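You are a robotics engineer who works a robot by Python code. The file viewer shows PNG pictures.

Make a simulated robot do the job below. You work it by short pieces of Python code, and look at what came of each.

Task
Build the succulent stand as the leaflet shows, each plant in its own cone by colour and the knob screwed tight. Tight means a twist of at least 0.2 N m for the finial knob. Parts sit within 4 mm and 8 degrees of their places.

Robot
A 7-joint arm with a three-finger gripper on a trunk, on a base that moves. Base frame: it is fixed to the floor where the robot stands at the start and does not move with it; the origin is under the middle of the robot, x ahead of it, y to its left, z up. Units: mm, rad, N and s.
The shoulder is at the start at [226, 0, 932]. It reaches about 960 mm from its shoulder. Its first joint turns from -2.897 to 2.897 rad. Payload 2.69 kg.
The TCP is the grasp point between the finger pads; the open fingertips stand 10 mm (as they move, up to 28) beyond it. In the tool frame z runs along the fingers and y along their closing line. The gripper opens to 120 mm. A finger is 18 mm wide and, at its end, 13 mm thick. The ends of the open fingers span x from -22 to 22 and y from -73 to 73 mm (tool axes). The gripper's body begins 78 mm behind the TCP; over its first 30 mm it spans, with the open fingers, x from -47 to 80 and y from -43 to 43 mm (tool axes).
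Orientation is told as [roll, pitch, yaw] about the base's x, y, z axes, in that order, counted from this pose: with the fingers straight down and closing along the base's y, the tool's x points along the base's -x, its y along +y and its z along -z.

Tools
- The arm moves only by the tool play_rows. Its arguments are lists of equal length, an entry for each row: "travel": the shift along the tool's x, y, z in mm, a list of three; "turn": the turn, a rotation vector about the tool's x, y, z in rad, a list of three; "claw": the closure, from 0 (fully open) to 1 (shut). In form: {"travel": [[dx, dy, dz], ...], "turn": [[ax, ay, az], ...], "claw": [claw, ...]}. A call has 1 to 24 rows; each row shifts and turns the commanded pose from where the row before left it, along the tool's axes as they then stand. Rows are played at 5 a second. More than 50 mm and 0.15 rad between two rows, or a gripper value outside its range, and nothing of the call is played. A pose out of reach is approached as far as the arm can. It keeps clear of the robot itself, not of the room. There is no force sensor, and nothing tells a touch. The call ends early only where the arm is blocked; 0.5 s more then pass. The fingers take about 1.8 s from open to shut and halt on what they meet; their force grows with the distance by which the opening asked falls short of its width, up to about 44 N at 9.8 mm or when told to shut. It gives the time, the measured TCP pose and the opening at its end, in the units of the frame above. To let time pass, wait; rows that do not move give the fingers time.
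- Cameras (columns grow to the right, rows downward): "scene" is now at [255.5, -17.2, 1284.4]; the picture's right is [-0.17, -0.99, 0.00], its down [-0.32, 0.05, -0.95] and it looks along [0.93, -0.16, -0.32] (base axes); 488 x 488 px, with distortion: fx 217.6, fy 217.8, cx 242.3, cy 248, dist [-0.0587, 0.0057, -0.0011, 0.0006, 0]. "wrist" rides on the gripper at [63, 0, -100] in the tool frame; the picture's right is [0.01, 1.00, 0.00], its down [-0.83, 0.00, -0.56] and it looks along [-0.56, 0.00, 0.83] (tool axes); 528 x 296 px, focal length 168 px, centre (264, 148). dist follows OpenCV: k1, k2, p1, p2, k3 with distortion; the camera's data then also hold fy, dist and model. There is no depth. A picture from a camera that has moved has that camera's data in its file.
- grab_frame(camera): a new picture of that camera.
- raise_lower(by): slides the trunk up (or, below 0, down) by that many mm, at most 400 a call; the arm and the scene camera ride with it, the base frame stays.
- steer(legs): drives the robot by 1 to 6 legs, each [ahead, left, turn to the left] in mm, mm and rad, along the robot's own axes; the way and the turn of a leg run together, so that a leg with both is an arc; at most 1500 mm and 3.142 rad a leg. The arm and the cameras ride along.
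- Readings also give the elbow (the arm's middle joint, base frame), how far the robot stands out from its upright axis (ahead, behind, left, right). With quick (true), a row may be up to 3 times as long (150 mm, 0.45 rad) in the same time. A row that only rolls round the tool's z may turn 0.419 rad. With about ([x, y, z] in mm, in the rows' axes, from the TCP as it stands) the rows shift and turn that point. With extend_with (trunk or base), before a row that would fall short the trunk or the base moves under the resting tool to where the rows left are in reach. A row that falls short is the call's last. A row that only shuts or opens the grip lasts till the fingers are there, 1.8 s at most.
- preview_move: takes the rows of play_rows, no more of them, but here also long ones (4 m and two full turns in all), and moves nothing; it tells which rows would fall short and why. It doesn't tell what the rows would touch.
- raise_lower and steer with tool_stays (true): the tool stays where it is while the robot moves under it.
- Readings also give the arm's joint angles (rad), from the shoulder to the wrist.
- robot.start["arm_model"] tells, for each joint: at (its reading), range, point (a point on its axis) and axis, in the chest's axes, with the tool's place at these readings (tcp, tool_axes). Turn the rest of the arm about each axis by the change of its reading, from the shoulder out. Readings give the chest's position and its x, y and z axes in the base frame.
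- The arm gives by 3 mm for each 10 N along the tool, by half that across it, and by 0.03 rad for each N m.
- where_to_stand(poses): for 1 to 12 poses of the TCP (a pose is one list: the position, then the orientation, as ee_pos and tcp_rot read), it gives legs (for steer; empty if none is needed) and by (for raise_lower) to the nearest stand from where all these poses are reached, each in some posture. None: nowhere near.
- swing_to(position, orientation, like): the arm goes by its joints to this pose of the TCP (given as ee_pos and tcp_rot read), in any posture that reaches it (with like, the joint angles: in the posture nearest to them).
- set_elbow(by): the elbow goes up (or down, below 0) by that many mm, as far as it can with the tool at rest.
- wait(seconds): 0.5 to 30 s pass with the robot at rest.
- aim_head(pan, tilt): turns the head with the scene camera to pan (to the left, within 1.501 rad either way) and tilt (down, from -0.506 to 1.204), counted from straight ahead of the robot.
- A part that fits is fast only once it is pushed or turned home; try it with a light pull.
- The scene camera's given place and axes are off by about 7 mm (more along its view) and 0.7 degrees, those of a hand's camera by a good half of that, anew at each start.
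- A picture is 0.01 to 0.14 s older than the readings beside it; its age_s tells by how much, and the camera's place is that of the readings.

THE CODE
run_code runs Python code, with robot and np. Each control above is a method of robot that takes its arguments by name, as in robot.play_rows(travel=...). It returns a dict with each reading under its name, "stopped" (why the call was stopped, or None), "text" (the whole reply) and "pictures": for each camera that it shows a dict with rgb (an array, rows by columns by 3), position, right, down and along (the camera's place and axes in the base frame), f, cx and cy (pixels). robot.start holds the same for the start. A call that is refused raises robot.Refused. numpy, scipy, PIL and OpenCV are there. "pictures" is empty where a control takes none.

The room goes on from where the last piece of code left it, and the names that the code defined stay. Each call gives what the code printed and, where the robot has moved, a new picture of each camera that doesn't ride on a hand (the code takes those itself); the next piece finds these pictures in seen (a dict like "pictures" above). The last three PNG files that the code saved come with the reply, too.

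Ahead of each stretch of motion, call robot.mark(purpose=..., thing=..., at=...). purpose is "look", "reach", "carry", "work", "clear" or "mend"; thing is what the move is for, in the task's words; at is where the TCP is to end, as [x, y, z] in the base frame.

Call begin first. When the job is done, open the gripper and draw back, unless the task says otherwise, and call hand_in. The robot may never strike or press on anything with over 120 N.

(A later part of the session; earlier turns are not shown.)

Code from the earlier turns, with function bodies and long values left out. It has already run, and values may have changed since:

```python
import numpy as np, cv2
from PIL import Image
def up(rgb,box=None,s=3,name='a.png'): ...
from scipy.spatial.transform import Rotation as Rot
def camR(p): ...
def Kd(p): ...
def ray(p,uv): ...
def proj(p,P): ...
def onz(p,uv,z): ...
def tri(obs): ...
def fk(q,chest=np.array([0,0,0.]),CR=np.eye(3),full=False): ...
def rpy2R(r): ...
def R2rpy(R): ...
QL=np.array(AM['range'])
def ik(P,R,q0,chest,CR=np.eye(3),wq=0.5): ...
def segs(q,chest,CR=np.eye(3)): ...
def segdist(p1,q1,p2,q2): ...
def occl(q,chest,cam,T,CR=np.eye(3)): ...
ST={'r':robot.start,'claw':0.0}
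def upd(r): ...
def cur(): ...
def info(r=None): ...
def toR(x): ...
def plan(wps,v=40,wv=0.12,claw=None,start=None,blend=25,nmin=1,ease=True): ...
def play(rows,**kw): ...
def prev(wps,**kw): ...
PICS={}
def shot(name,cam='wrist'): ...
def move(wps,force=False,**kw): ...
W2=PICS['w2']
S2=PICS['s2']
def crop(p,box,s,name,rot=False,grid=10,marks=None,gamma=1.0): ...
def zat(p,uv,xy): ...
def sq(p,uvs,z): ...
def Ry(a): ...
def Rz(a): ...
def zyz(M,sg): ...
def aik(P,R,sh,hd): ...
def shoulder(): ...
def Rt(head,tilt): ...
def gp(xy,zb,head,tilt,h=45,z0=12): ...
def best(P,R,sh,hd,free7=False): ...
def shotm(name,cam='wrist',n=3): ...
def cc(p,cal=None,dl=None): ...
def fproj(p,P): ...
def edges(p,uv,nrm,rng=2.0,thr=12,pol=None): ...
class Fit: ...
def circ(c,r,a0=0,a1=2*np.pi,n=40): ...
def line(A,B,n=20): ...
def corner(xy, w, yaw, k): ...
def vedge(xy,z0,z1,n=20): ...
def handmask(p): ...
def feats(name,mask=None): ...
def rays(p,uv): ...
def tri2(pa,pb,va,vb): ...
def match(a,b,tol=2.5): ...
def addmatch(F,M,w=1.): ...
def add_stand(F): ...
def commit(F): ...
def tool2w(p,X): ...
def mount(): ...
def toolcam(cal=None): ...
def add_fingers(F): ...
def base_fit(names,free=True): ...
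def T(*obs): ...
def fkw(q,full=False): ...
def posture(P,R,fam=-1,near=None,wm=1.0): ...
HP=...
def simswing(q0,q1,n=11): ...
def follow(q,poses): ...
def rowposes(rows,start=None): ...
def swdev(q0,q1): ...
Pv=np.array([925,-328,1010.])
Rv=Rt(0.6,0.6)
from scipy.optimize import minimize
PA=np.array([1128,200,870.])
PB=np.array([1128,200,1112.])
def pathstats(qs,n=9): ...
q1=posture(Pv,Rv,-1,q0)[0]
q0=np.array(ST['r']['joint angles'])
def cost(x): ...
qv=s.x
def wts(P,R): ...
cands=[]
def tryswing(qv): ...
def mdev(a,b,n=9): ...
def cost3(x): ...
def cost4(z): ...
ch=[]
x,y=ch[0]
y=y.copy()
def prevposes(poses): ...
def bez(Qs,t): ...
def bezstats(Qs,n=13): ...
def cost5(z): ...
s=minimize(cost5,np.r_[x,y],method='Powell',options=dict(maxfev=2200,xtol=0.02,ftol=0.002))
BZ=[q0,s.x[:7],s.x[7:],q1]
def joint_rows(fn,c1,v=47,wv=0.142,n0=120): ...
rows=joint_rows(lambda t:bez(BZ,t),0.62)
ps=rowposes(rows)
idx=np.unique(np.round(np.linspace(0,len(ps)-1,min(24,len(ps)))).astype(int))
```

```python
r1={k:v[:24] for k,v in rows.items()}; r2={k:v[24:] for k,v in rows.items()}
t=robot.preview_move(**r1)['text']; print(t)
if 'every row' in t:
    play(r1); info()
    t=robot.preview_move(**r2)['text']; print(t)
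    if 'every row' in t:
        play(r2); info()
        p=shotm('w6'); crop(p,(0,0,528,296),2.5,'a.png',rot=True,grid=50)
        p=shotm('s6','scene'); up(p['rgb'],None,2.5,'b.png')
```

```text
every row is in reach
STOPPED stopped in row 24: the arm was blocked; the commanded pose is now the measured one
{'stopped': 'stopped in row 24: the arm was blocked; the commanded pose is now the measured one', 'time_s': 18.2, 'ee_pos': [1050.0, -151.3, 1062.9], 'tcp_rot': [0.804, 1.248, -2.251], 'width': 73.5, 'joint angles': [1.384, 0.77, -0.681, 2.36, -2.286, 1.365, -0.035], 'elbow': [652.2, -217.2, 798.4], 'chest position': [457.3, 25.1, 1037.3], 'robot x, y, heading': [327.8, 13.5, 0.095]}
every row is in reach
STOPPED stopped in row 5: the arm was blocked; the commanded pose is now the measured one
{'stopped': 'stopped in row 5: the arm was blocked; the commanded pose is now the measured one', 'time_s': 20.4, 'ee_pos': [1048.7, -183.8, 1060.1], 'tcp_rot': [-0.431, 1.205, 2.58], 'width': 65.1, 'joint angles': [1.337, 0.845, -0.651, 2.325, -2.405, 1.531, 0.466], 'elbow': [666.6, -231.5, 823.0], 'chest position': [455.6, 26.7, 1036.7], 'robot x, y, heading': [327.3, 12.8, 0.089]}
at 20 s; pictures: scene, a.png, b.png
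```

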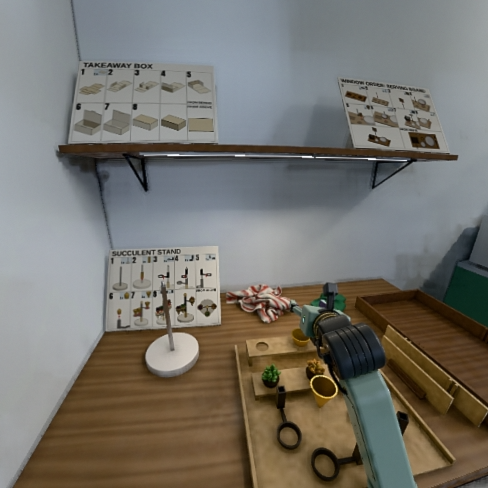

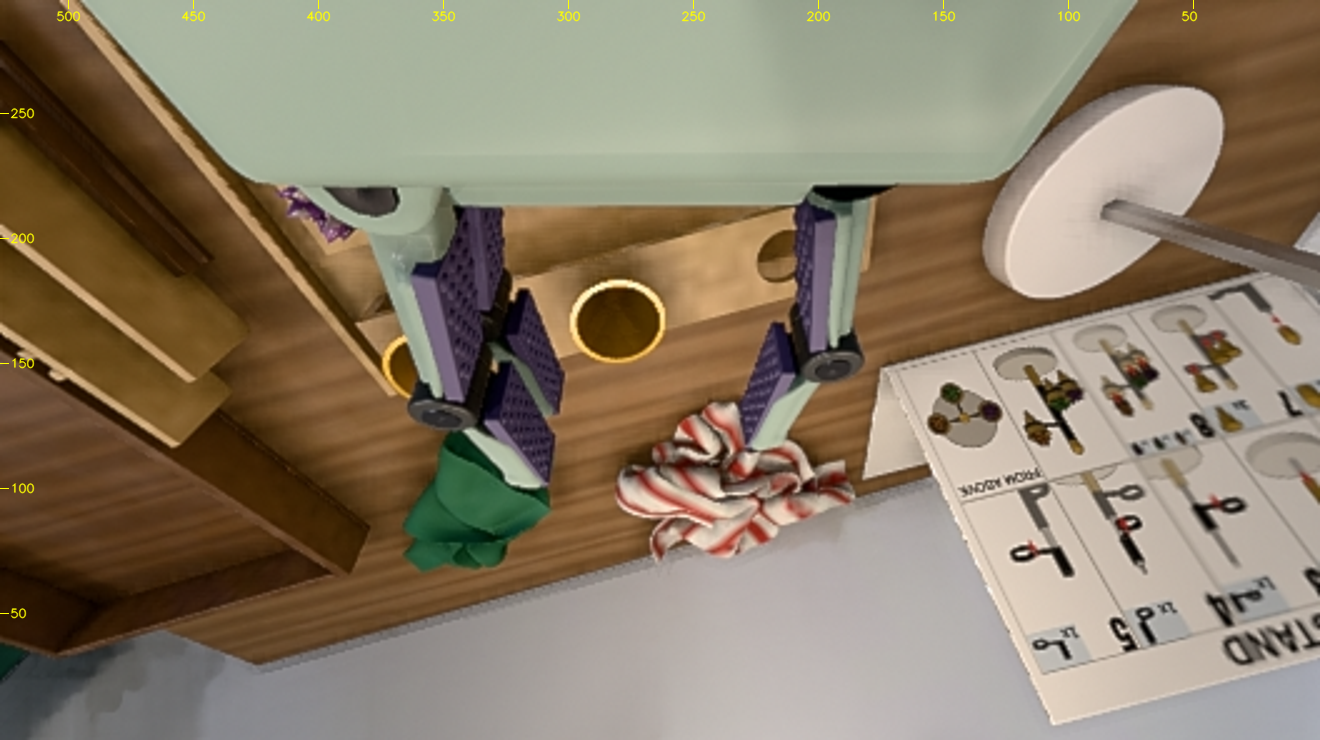

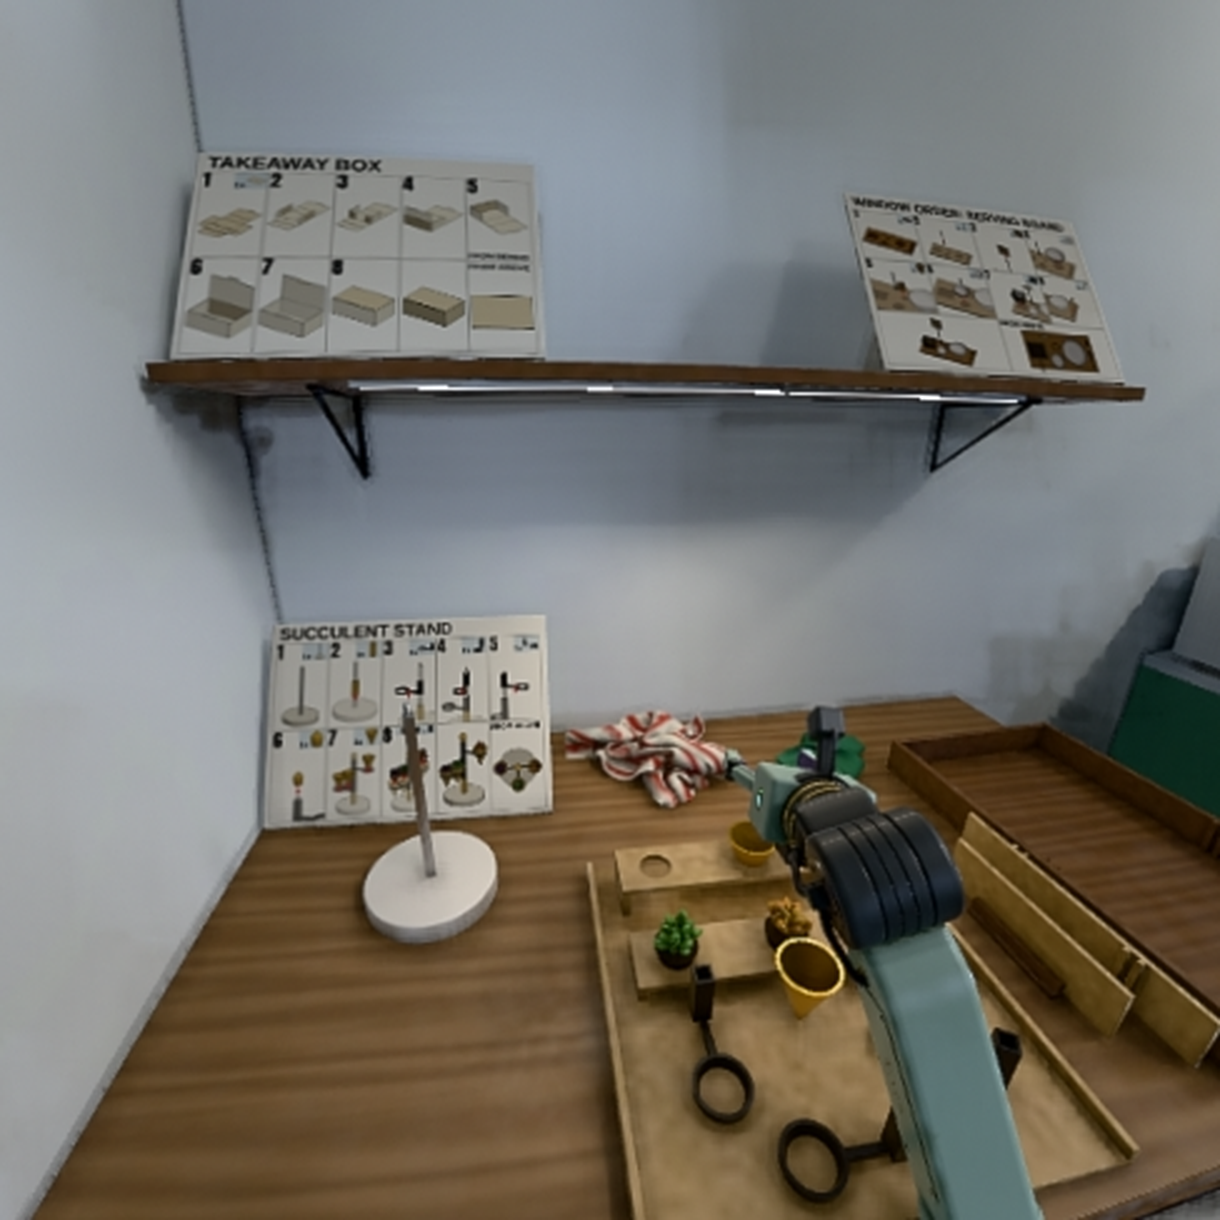

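```python
S6=PICS['s6']
print('table edge',[onz(cc(S2),uv,850).round() for uv in[(400,484),(470,468)]],[onz(cc(W2),(u,v),850).round() for u,v in[(362,58.5),(200,57.5),(30,55.5)]])
# emulate the earlier moves
qs=np.array([1.082,1.738,-0.757,2.431,-1.63,1.651,-1.967]); st=(np.array([935.4,139.6,1112.4]),rpy2R([0,-0.846,0.298]))
o=follow(qs,rowposes(r1,st))
for q,e in o[::3]+o[-1:]: print(q.round(2),round(e,1),fkw(q,True)[2][3].round())
print('actual [1.384 0.77 -0.681 2.36 -2.286 1.365 -0.035]')
qs=np.array([0.559,1.916,-1.096,1.922,-1.721,1.712,-1.873]); st=(np.array([1024.7,284.1,1107.1]),rpy2R([-0.003,-0.658,0.205]))
o=follow(qs,rowposes(plan([((935,140,1110),Rt(0.3,0.85))],v=45,start=st),st)); print(o[-1][0].round(2),'actual [1.082 1.738 -0.757 2.431 -1.63 1.651 -1.967]')
sh,hd=shoulder();P,R=cur();Q,m,el=aik(P,R,sh,hd); k=(Q[:,2]<0.6)&(Q[:,1]>0.3)&(Q[:,5]>0)&(Q[:,0]>0)
for q,e in list(zip(Q[k],el[k]))[::2]: print(q.round(2),e.round())
```

```text
table edge [array([ 772., -448.,  850.]), array([ 775., -605.,  850.])] [array([686., 419., 850.]), array([720.,  38., 850.]), array([ 752., -352.,  850.])]
[ 1.11  1.67 -0.78  2.41 -1.66  1.62 -1.99] 0.0 [ 764. -253. 1098.]
[ 1.28  1.3  -0.84  2.37 -1.72  1.45 -2.06] 0.0 [ 711. -282.  962.]
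[ 1.39  1.04 -0.82  2.35 -1.67  1.35 -1.99] 0.0 [ 666. -267.  874.]
[ 1.44  0.88 -0.79  2.36 -1.67  1.27 -1.75] 0.0 [ 643. -245.  826.]
[ 1.46  0.79 -0.75  2.37 -1.75  1.21 -1.4 ] 0.0 [ 635. -227.  802.]
[ 1.44  0.75 -0.72  2.37 -1.9   1.2  -0.99] 0.0 [ 637. -217.  791.]
[ 1.4   0.74 -0.68  2.37 -2.1   1.26 -0.55] 0.0 [ 646. -211.  788.]
[ 1.33  0.75 -0.64  2.35 -2.27  1.38 -0.13] 0.0 [ 662. -209.  793.]
[ 1.29  0.77 -0.61  2.33 -2.37  1.48  0.14] 0.0 [ 675. -210.  799.]
actual [1.384 0.77 -0.681 2.36 -2.286 1.365 -0.035]
[ 1.02  1.68 -0.74  2.43 -1.67  1.72 -1.98] actual [1.082 1.738 -0.757 2.431 -1.63 1.651 -1.967]
[ 1.98  2.14 -1.48  2.33 -2.54  0.46  1.77] [ 493. -262. 1232.]
[ 1.98  2.07 -1.45  2.33 -2.47  0.5   1.66] [ 492. -273. 1214.]
[ 1.97  2.01 -1.43  2.33 -2.41  0.54  1.56] [ 492. -283. 1194.]
[ 1.96  1.95 -1.41  2.33 -2.37  0.59  1.48] [ 493. -293. 1174.]
[ 1.94  1.88 -1.38  2.33 -2.33  0.63  1.4 ] [ 494. -301. 1153.]
[ 1.93  1.82 -1.36  2.33 -2.3   0.68  1.33] [ 497. -308. 1133.]
[ 1.92  1.76 -1.33  2.33 -2.28  0.73  1.26] [ 500. -314. 1112.]
[ 1.9   1.7  -1.31  2.33 -2.26  0.78  1.2 ] [ 505. -318. 1090.]
[ 1.88  1.63 -1.28  2.33 -2.25  0.83  1.14] [ 510. -321. 1069.]
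[ 1.86  1.57 -1.26  2.33 -2.24  0.88  1.09] [ 517. -323. 1048.]
[ 1.84  1.51 -1.23  2.33 -2.24  0.93  1.04] [ 524. -324. 1027.]
[ 1.82  1.45 -1.2   2.33 -2.24  0.98  0.99] [ 532. -324. 1007.]
[ 1.8   1.39 -1.17  2.33 -2.24  1.03  0.94] [ 540. -322.  986.]
[ 1.77  1.33 -1.13  2.33 -2.25  1.08  0.9 ] [ 550. -319.  967.]
[ 1.74  1.28 -1.1   2.33 -2.25  1.13  0.85] [ 560. -315.  948.]
[ 1.71  1.22 -1.06  2.33 -2.26  1.18  0.81] [ 571. -309.  929.]
[ 1.67  1.16 -1.02  2.33 -2.27  1.22  0.76] [ 582. -302.  911.]
[ 1.64  1.11 -0.98  2.33 -2.29  1.27  0.72] [ 594. -294.  895.]
[ 1.59  1.06 -0.93  2.33 -2.3   1.32  0.68] [ 606. -285.  879.]
[ 1.55  1.01 -0.88  2.33 -2.32  1.37  0.63] [ 619. -275.  864.]
[ 1.5   0.96 -0.82  2.33 -2.34  1.41  0.59] [ 632. -264.  850.]
[ 1.44  0.91 -0.76  2.33 -2.36  1.46  0.54] [ 646. -252.  837.]
[ 1.38  0.87 -0.69  2.33 -2.39  1.5   0.49] [ 659. -239.  826.]
[ 1.31  0.83 -0.62  2.33 -2.41  1.55  0.45] [ 673. -225.  816.]
[ 1.24  0.8  -0.54  2.33 -2.44  1.59  0.4 ] [ 687. -210.  807.]
[ 1.16  0.77 -0.46  2.33 -2.47  1.63  0.35] [ 701. -195.  799.]
[ 1.07  0.74 -0.37  2.33 -2.5   1.67  0.3 ] [ 715. -179.  793.]
[ 0.98  0.72 -0.27  2.33 -2.54  1.71  0.25] [ 729. -162.  789.]
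[ 0.89  0.71 -0.17  2.33 -2.57  1.74  0.19] [ 742. -145.  785.]
[ 0.79  0.7  -0.07  2.33 -2.61  1.78  0.14] [ 756. -127.  784.]
[ 0.69  0.7   0.03  2.33 -2.65  1.81  0.08] [ 769. -109.  783.]
[ 0.59  0.7   0.14  2.33 -2.69  1.84  0.02] [781. -91. 785.]
[ 0.49  0.72  0.24  2.33 -2.74  1.86 -0.04] [793. -73. 787.]
[ 0.4   0.73  0.34  2.33 -2.78  1.89 -0.1 ] [805. -55. 791.]
[ 0.31  0.76  0.43  2.33 -2.83  1.91 -0.17] [816. -37. 797.]
at 20 s; pictures: none, as the robot has not moved
```

```python
robot.mark(purpose='mend',thing='elbow clear of the table edge',at=[1049,-184,1060])
r=upd(robot.set_elbow(by=270)); info()
p=shotm('s7','scene')
a=crop(PICS['s5'],(230,320,440,488),4,None); b=crop(p,(230,320,440,488),4,None); Image.fromarray(np.hstack([a,b])).save('a.png')
```

```text
{'stopped': None, 'time_s': 22.6, 'ee_pos': [1050.7, -184.5, 1061.9], 'tcp_rot': [-0.435, 1.206, 2.575], 'width': 65.6, 'joint angles': [1.892, 1.676, -1.299, 2.323, -2.257, 0.794, 1.182], 'elbow': [507.0, -317.4, 1088.2], 'chest position': [455.3, 26.6, 1036.8], 'robot x, y, heading': [327.2, 12.8, 0.089]}
at 23 s; pictures: scene, a.png
```

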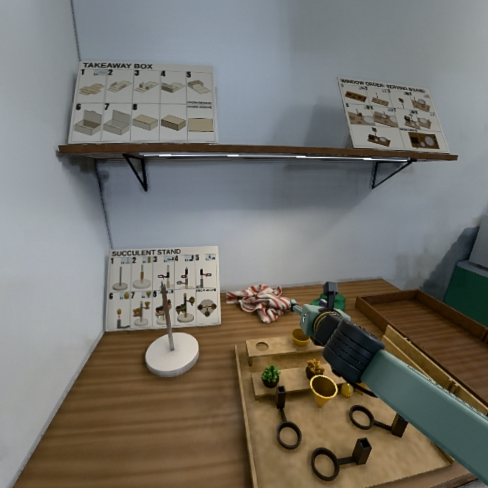

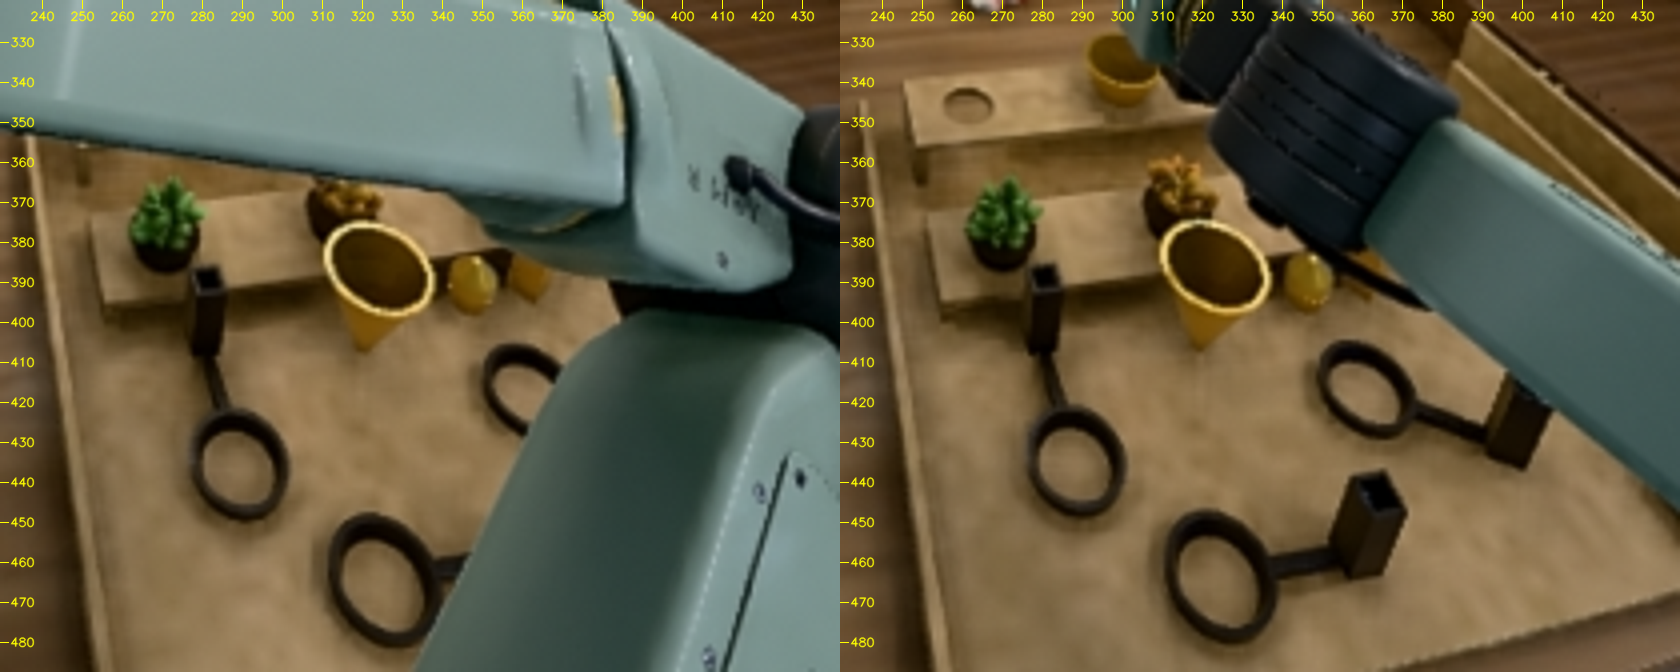

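```python
TN=np.array([np.cos(0.087),np.sin(0.087)]); TD=TN@np.array([720,38.])-3
def tabledist(X):
    X=np.atleast_2d(X); a=TD-X[:,:2]@TN; b=X[:,2]-np.where(a<-30,935,852)   # over the table keep above the parts
    return np.where((a>0)&(b>0),np.hypot(a,b),np.maximum(a,b))
def armclear(q):
    P,R,pts=fkw(q,True); t=np.linspace(0,1,12)[:,None]
    up_=pts[1]+t*(pts[3]-pts[1]); fo=pts[3]+t*(pts[5]-pts[3]); ha=pts[5]+t*(P-130*R[:,2]-pts[5])
    c=min(tabledist(up_).min()-70,tabledist(fo).min()-65,tabledist(pts[3]).min()-80,tabledist(pts[5]).min()-75)
    d=min(segdist(pts[3],pts[5],PA,PB)-70,segdist(pts[5],P-140*R[:,2],PA,PB)-55)
    wall=min(431+0.096*(x[0]-695)-x[1]-80 for x in(pts[3],pts[5],P))
    return c,d,wall
def check(rows,verbose=False):
    q=np.array(ST['r']['joint angles']); o=follow(q,rowposes(rows,fkw(q)))
    C=np.array([armclear(q) for q,e in o]); E=np.array([fkw(q,True)[2][3] for q,e in o])
    if verbose:
        for (q,e),c,el in list(zip(o,C,E))[::2]+[(o[-1],C[-1],E[-1])]: print('  ',q.round(2),round(e,1),el.round(),c.round())
    print('rows',len(o),'clear table/post/wall',C.min(0).round(),'min elbow z',E[:,2].min().round(),'end q',o[-1][0].round(2),'err',round(max(e for q,e in o),1))
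    return C.min(0)
def move(wps,force=False,dry=False,**kw):
    rows=plan(wps,**kw); c=check(rows,dry)
    ps=rowposes(rows); idx=np.unique(np.round(np.linspace(0,len(ps)-1,min(24,len(ps)))).astype(int)); t=prevposes([ps[i] for i in idx])
    if dry: print(t); return None
    if ('would fall short' in t or c[0]<25 or c[1]<0 or c[2]<20) and not force:
        print('NOT MOVED:',t); return None
    r=play(rows); info(); return None if r['stopped'] else r
q0=np.array(ST['r']['joint angles'])
Pv2=np.array([935,-320,1060.]); q1=posture(Pv2,Rv,-1,q0)[0]; print(q1,mdev(q0,q1)); simswing(q0,q1)
print('family N, rolled back'); move([((1040,-190,1070),fkw(q0-[0,0,0,0,0,0,2.0])[1]),((925,-290,1010),Rt(-0.55,0.6))],dry=True,wv=0.14)
print('family N, rolled on'); move([((1030,-210,1060),fkw(q0+[0,0,0,0,0,0.3,0.6])[1]),(Pv,Rv)],dry=True,wv=0.14)
```

```text
[ 1.916  1.772 -1.201  1.595  2.192 -1.471 -0.696] (np.float64(235.79990808840313), np.float64(0.0))
0.0 [1049. -184. 1061.] z [ 0.94 -0.1  -0.33] elbow [ 507. -320. 1084.] line dev 0 post 316 minz 1026 maxy -106
0.1 [1053. -139. 1067.] z [ 0.92  0.19 -0.34] elbow [ 507. -319. 1088.] line dev 46 post 274 minz 1015 maxy -63
0.2 [1057. -118. 1118.] z [ 0.91  0.38 -0.18] elbow [ 506. -318. 1092.] line dev 88 post 265 minz 1052 maxy -49
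0.3 [1065. -142. 1190.] z [0.92 0.38 0.08] elbow [ 505. -318. 1095.] line dev 137 post 323 minz 1115 maxy -85
0.4 [1072. -212. 1249.] z [0.94 0.18 0.28] elbow [ 504. -317. 1099.] line dev 192 post 413 minz 1167 maxy -172
0.5 [1073. -309. 1269.] z [ 0.94 -0.13  0.31] elbow [ 503. -316. 1103.] line dev 230 post 475 minz 1189 maxy -250
0.6 [1062. -399. 1239.] z [ 0.9  -0.41  0.14] elbow [ 503. -315. 1106.] line dev 233 post 532 minz 1160 maxy -311
0.7 [1040. -452. 1174.] z [ 0.82 -0.54 -0.19] elbow [ 502. -314. 1110.] line dev 204 post 570 minz 1099 maxy -351
0.8 [1011. -450. 1102.] z [ 0.72 -0.43 -0.55] elbow [ 501. -313. 1114.] line dev 156 post 577 minz 1037 maxy -355
0.9 [ 977. -397. 1057.] z [ 0.6  -0.11 -0.79] elbow [ 500. -312. 1118.] line dev 88 post 545 minz 1012 maxy -320
1.0 [ 935. -320. 1060.] z [ 0.47  0.32 -0.83] elbow [ 500. -311. 1121.] line dev 0 post 495 minz 1039 maxy -246
family N, rolled back
   [ 1.9   1.7  -1.31  2.32 -2.26  0.78  1.13] 0.0 [ 505. -318. 1092.] [128. 371. 525.]
   [ 1.93  1.79 -1.34  2.32 -2.28  0.7   0.95] 0.0 [ 497. -310. 1124.] [129. 372. 525.]
   [ 1.96  1.89 -1.38  2.33 -2.31  0.62  0.79] 0.0 [ 490. -299. 1157.] [130. 374. 526.]
   [ 1.98  1.99 -1.41  2.33 -2.37  0.55  0.63] 0.0 [ 486. -285. 1188.] [131. 375. 526.]
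   [ 2.    2.08 -1.44  2.33 -2.44  0.48  0.5 ] 0.0 [ 484. -270. 1217.] [132. 377. 527.]
   [ 2.02  2.16 -1.46  2.33 -2.53  0.43  0.37] 0.0 [ 484. -254. 1241.] [133. 378. 528.]
   [ 2.03  2.16 -1.45  2.33 -2.52  0.42  0.09] 0.0 [ 482. -253. 1242.] [135. 379. 528.]
   [ 2.04  2.16 -1.45  2.33 -2.51  0.42 -0.18] 0.0 [ 480. -253. 1242.] [136. 381. 529.]
   [ 2.1   2.16 -1.41  2.29 -1.99  0.38 -0.91] 0.0 [ 461. -246. 1243.] [154. 404. 548.]
   [ 2.14  2.15 -1.37  2.24 -1.54  0.51 -1.55] 0.0 [ 449. -244. 1239.] [174. 428. 566.]
   [ 2.15  2.14 -1.34  2.2  -1.4   0.69 -1.91] 0.0 [ 446. -244. 1239.] [176. 447. 571.]
   [ 2.15  2.16 -1.35  2.18 -1.37  0.85 -2.14] 0.0 [ 448. -240. 1245.] [176. 461. 568.]
   [ 2.14  2.16 -1.35  2.17 -1.42  0.97 -2.27] 0.0 [ 452. -242. 1244.] [176. 464. 569.]
   [ 2.14  2.16 -1.35  2.17 -1.42  0.97 -2.27] 0.0 [ 452. -242. 1244.] [176. 464. 569.]
rows 25 clear table/post/wall [128. 371. 525.] min elbow z 1092.0 end q [ 2.14  2.16 -1.35  2.17 -1.42  0.97 -2.27] err 0.0
every row is in reach
family N, rolled on
   [ 1.88  1.67 -1.29  2.33 -2.27  0.85  1.25] 0.0 [ 510. -320. 1081.] [128. 370. 520.]
   [ 1.84  1.65 -1.24  2.34 -2.27  1.04  1.5 ] 0.0 [ 524. -322. 1076.] [136. 367. 505.]
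   [ 1.8   1.65 -1.2   2.33 -2.23  1.22  1.73] 0.0 [ 539. -323. 1079.] [148. 366. 495.]
   [ 1.79  1.64 -1.15  2.28 -2.08  1.32  1.87] 0.0 [ 541. -323. 1076.] [164. 381. 509.]
   [ 1.8   1.62 -1.1   2.2  -1.91  1.39  1.98] 0.0 [ 539. -324. 1070.] [176. 403. 537.]
   [ 1.8   1.59 -1.07  2.11 -1.77  1.46  2.08] 0.0 [ 535. -324. 1063.] [176. 430. 571.]
   [ 1.81  1.57 -1.04  2.01 -1.63  1.51  2.18] 0.0 [ 532. -325. 1053.] [176. 461. 613.]
   [ 1.82  1.54 -1.03  1.91 -1.5   1.57  2.28] 0.0 [ 528. -325. 1043.] [176. 495. 658.]
   [ 1.84  1.5  -1.02  1.8  -1.38  1.61  2.39] 0.0 [ 523. -324. 1031.] [176. 531. 659.]
   [ 1.85  1.47 -1.02  1.69 -1.28  1.65  2.5 ] 0.0 [ 518. -323. 1018.] [176. 568. 657.]
   [ 1.85  1.46 -1.02  1.67 -1.25  1.66  2.53] 0.0 [ 516. -323. 1015.] [176. 578. 657.]
rows 20 clear table/post/wall [128. 366. 495.] min elbow z 1015.0 end q [ 1.85  1.46 -1.02  1.67 -1.25  1.66  2.53] err 0.0
every row is in reach
at 23 s; pictures: scene
```

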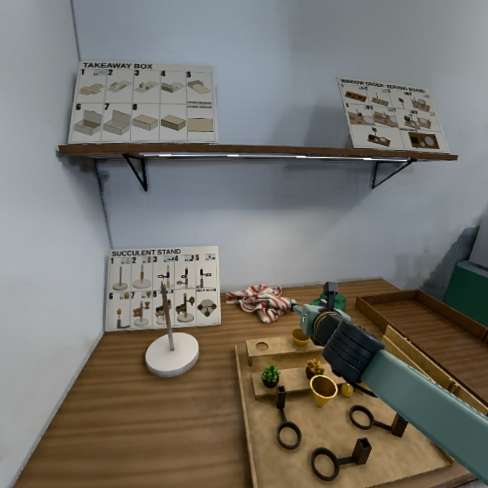

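```python
qt=np.array([1.88,1.72,-1.27,2.15,1.35,-0.85,-0.45]); print(mdev(q0,qt)); simswing(q0,qt,7)
robot.mark(purpose='reach',thing='spacer',at=[949,-319,909])
ok=tryswing(qt)
```

```text
(np.float64(183.09315337811518), np.float64(0.0))
0.0 [1049. -184. 1061.] z [ 0.94 -0.1  -0.33] elbow [ 507. -320. 1084.] line dev 0 post 316 minz 1026 maxy -106
0.2 [1040.  -94. 1060.] z [ 0.88  0.32 -0.35] elbow [ 508. -319. 1087.] line dev 91 post 240 minz 1004 maxy -19
0.3 [1034.  -51. 1123.] z [ 0.84  0.53 -0.1 ] elbow [ 509. -319. 1090.] line dev 148 post 228 minz 1053 maxy 10
0.5 [1048.  -81. 1191.] z [0.88 0.44 0.16] elbow [ 510. -319. 1092.] line dev 166 post 282 minz 1111 maxy -39
0.7 [1072. -156. 1201.] z [0.97 0.15 0.18] elbow [ 510. -318. 1095.] line dev 145 post 333 minz 1124 maxy -122
0.8 [1080. -218. 1138.] z [ 0.99 -0.08 -0.11] elbow [ 511. -318. 1098.] line dev 90 post 378 minz 1062 maxy -154
1.0 [1048. -216. 1043.] z [ 0.84 -0.04 -0.54] elbow [ 512. -318. 1101.] line dev 0 post 373 minz 975 maxy -150
{'stopped': None, 'time_s': 28.2, 'ee_pos': [1048.2, -216.8, 1047.8], 'tcp_rot': [-0.942, -0.425, 1.239], 'width': 65.2, 'joint angles': [1.864, 1.674, -1.241, 2.149, 1.337, -0.899, -0.466], 'elbow': [517.5, -320.5, 1082.8], 'chest position': [455.2, 26.7, 1037.1], 'robot x, y, heading': [327.2, 12.8, 0.089]}
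at 28 s; pictures: scene
```

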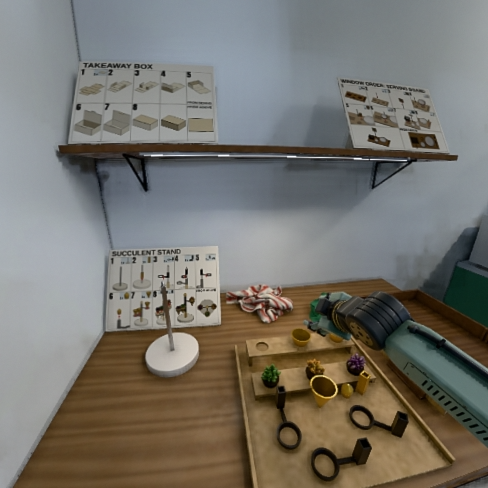

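```python
shotm('s7','scene');shotm('w7')
Pv=np.array([925,-332,990.]);Rv=Rt(0.62,0.6)
r=move([(Pv,Rv,0.66)],v=45,wv=0.14)
if r:
    p=shotm('w8'); crop(p,(0,0,528,296),2.5,'a.png',rot=True,grid=50)
    p=shotm('s8','scene'); crop(p,(230,250,488,488),4.5,'b.png',grid=20)
crop(PICS['s7'],(230,320,440,488),6,'c.png')
```

```text
rows 7 clear table/post/wall [159. 415. 587.] min elbow z 1062.0 end q [ 1.95  1.61 -1.23  1.67  2.06 -1.46 -0.73] err 0.0
{'stopped': None, 'time_s': 30.9, 'ee_pos': [922.8, -331.0, 989.7], 'tcp_rot': [0.0, -0.596, 0.624], 'width': 41.2, 'joint angles': [1.95, 1.616, -1.236, 1.676, 2.063, -1.459, -0.735], 'elbow': [486.8, -318.7, 1066.7], 'chest position': [456.2, 25.4, 1039.1], 'robot x, y, heading': [327.2, 12.8, 0.089]}
at 31 s; pictures: scene, a.png, b.png, c.png
```

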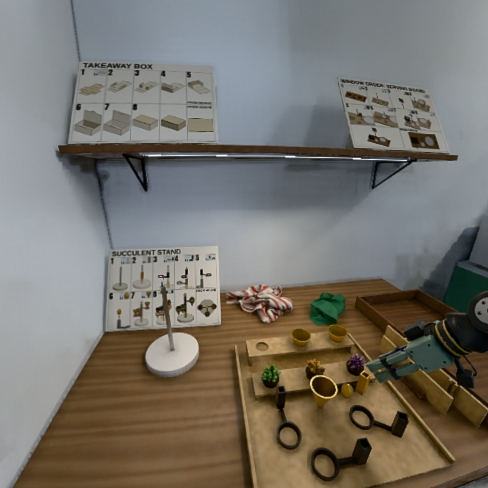

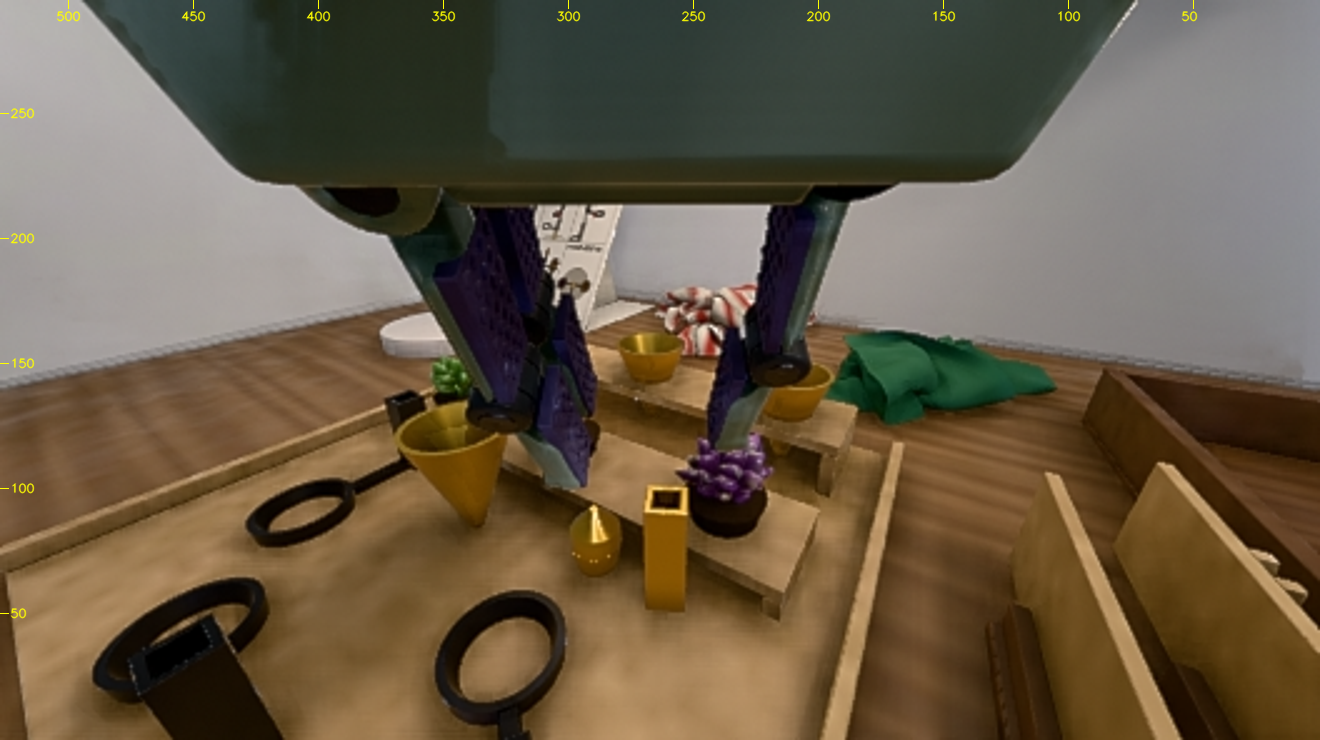

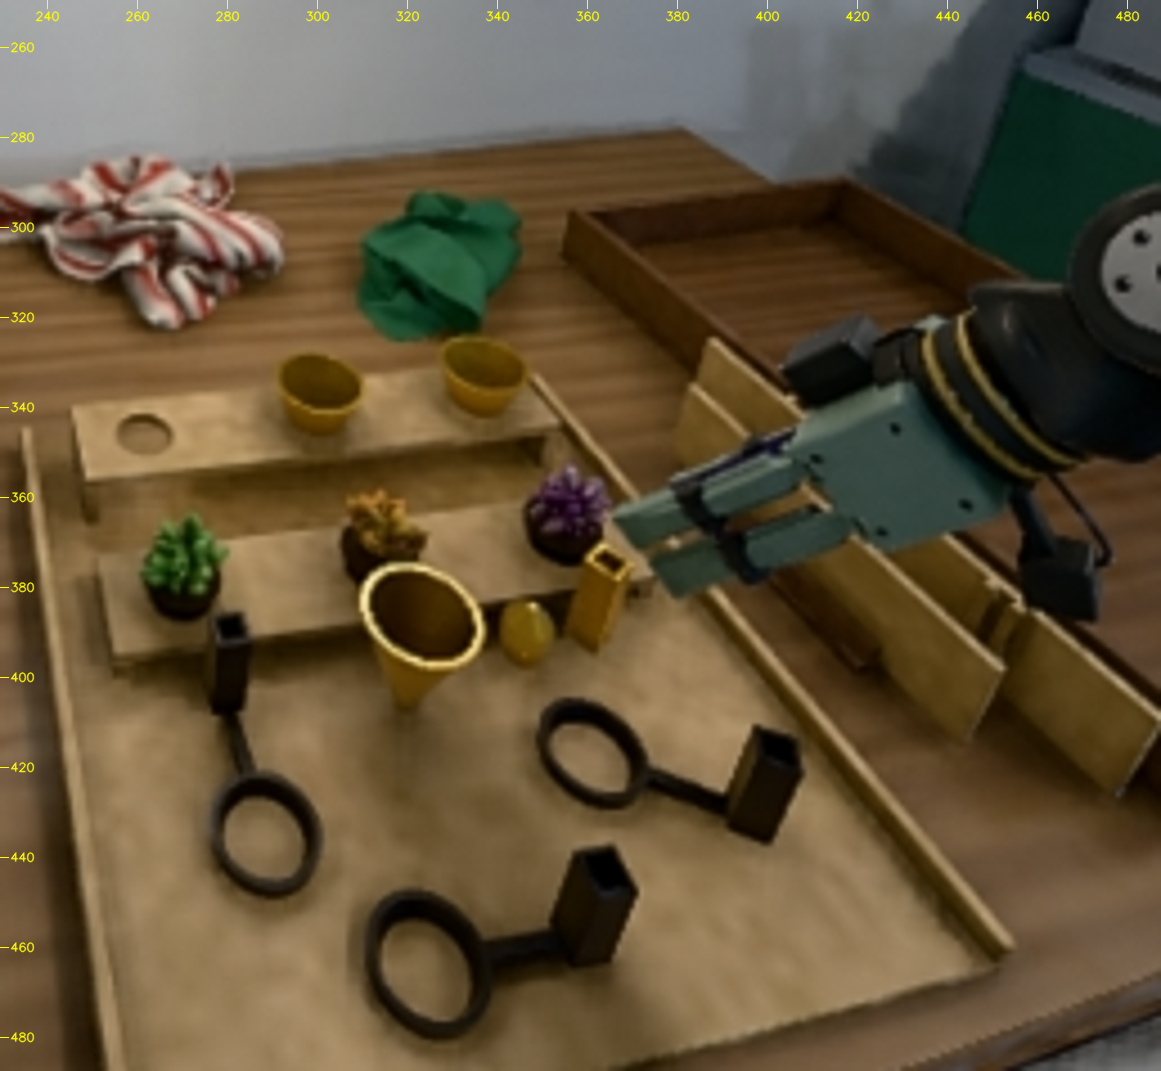

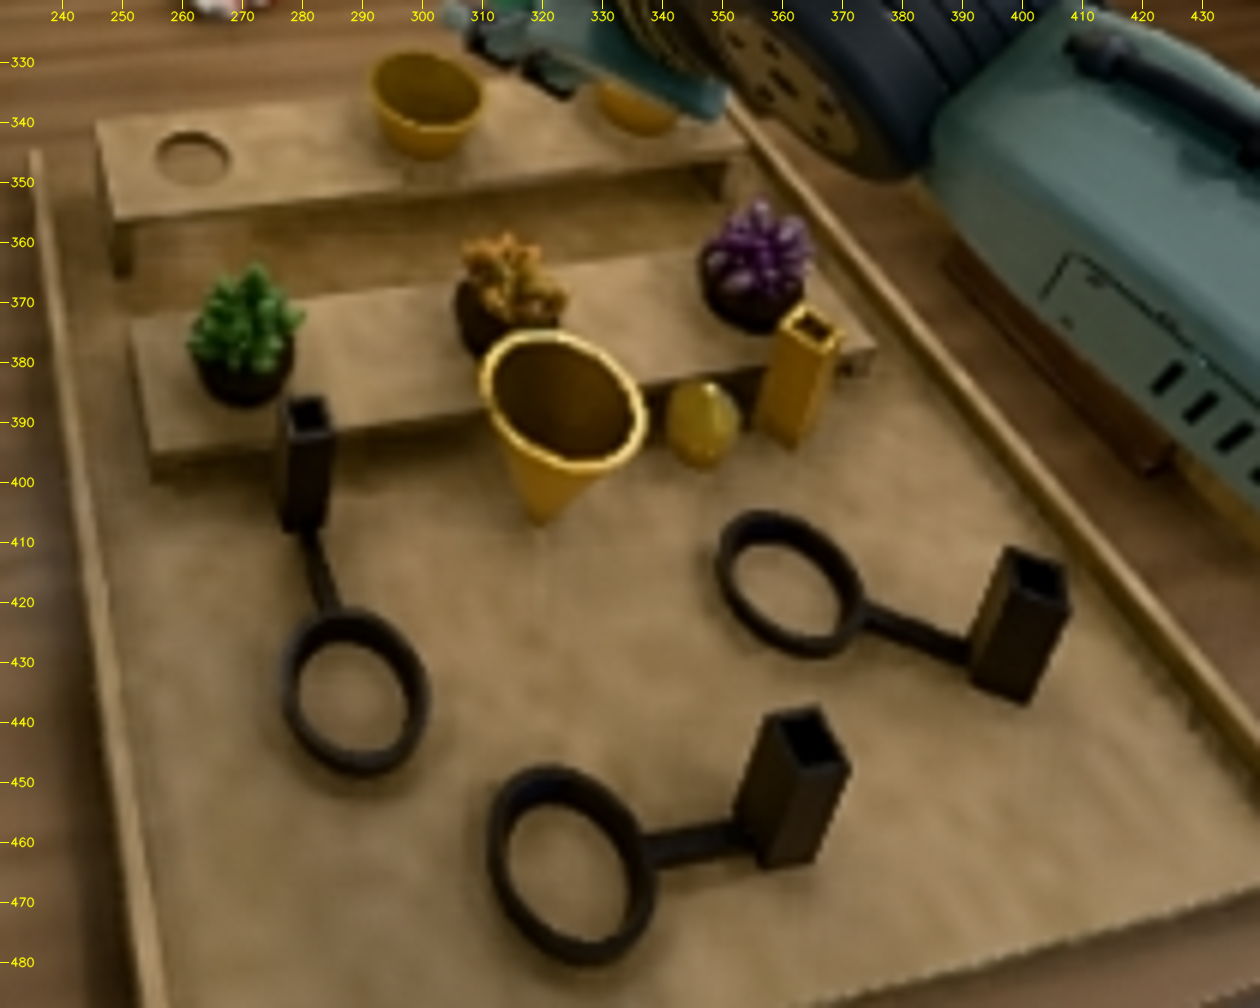

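```python
S8=PICS['s8'];W8=PICS['w8'];p=cc(S8);mk=[]
for xx in(-70,-47,0,47,80): mk.append((fproj(p,tool2w(S8,[[xx,0,z] for z in np.linspace(-200,30,10)])),(255,0,0),'l'))
for zz in(0,27,-78,-108,-140,-170): mk.append((fproj(p,tool2w(S8,[[xx,0,zz] for xx in np.linspace(-70,80,10)])),(0,255,255),'l'))
crop(S8,(355,290,488,400),9,'a.png',marks=mk,gamma=0.7)
crop(W8,(210,40,305,130),12,'b.png',rot=True,grid=5,gamma=0.85)
crop(PICS['w7'],(0,0,528,296),2.5,'c.png',rot=True,grid=50)
print(S8['R'].T@(p['position']-S8['P']))
```

```text
[-168.626  484.591 -366.185]
at 31 s; pictures: a.png, b.png, c.png
```

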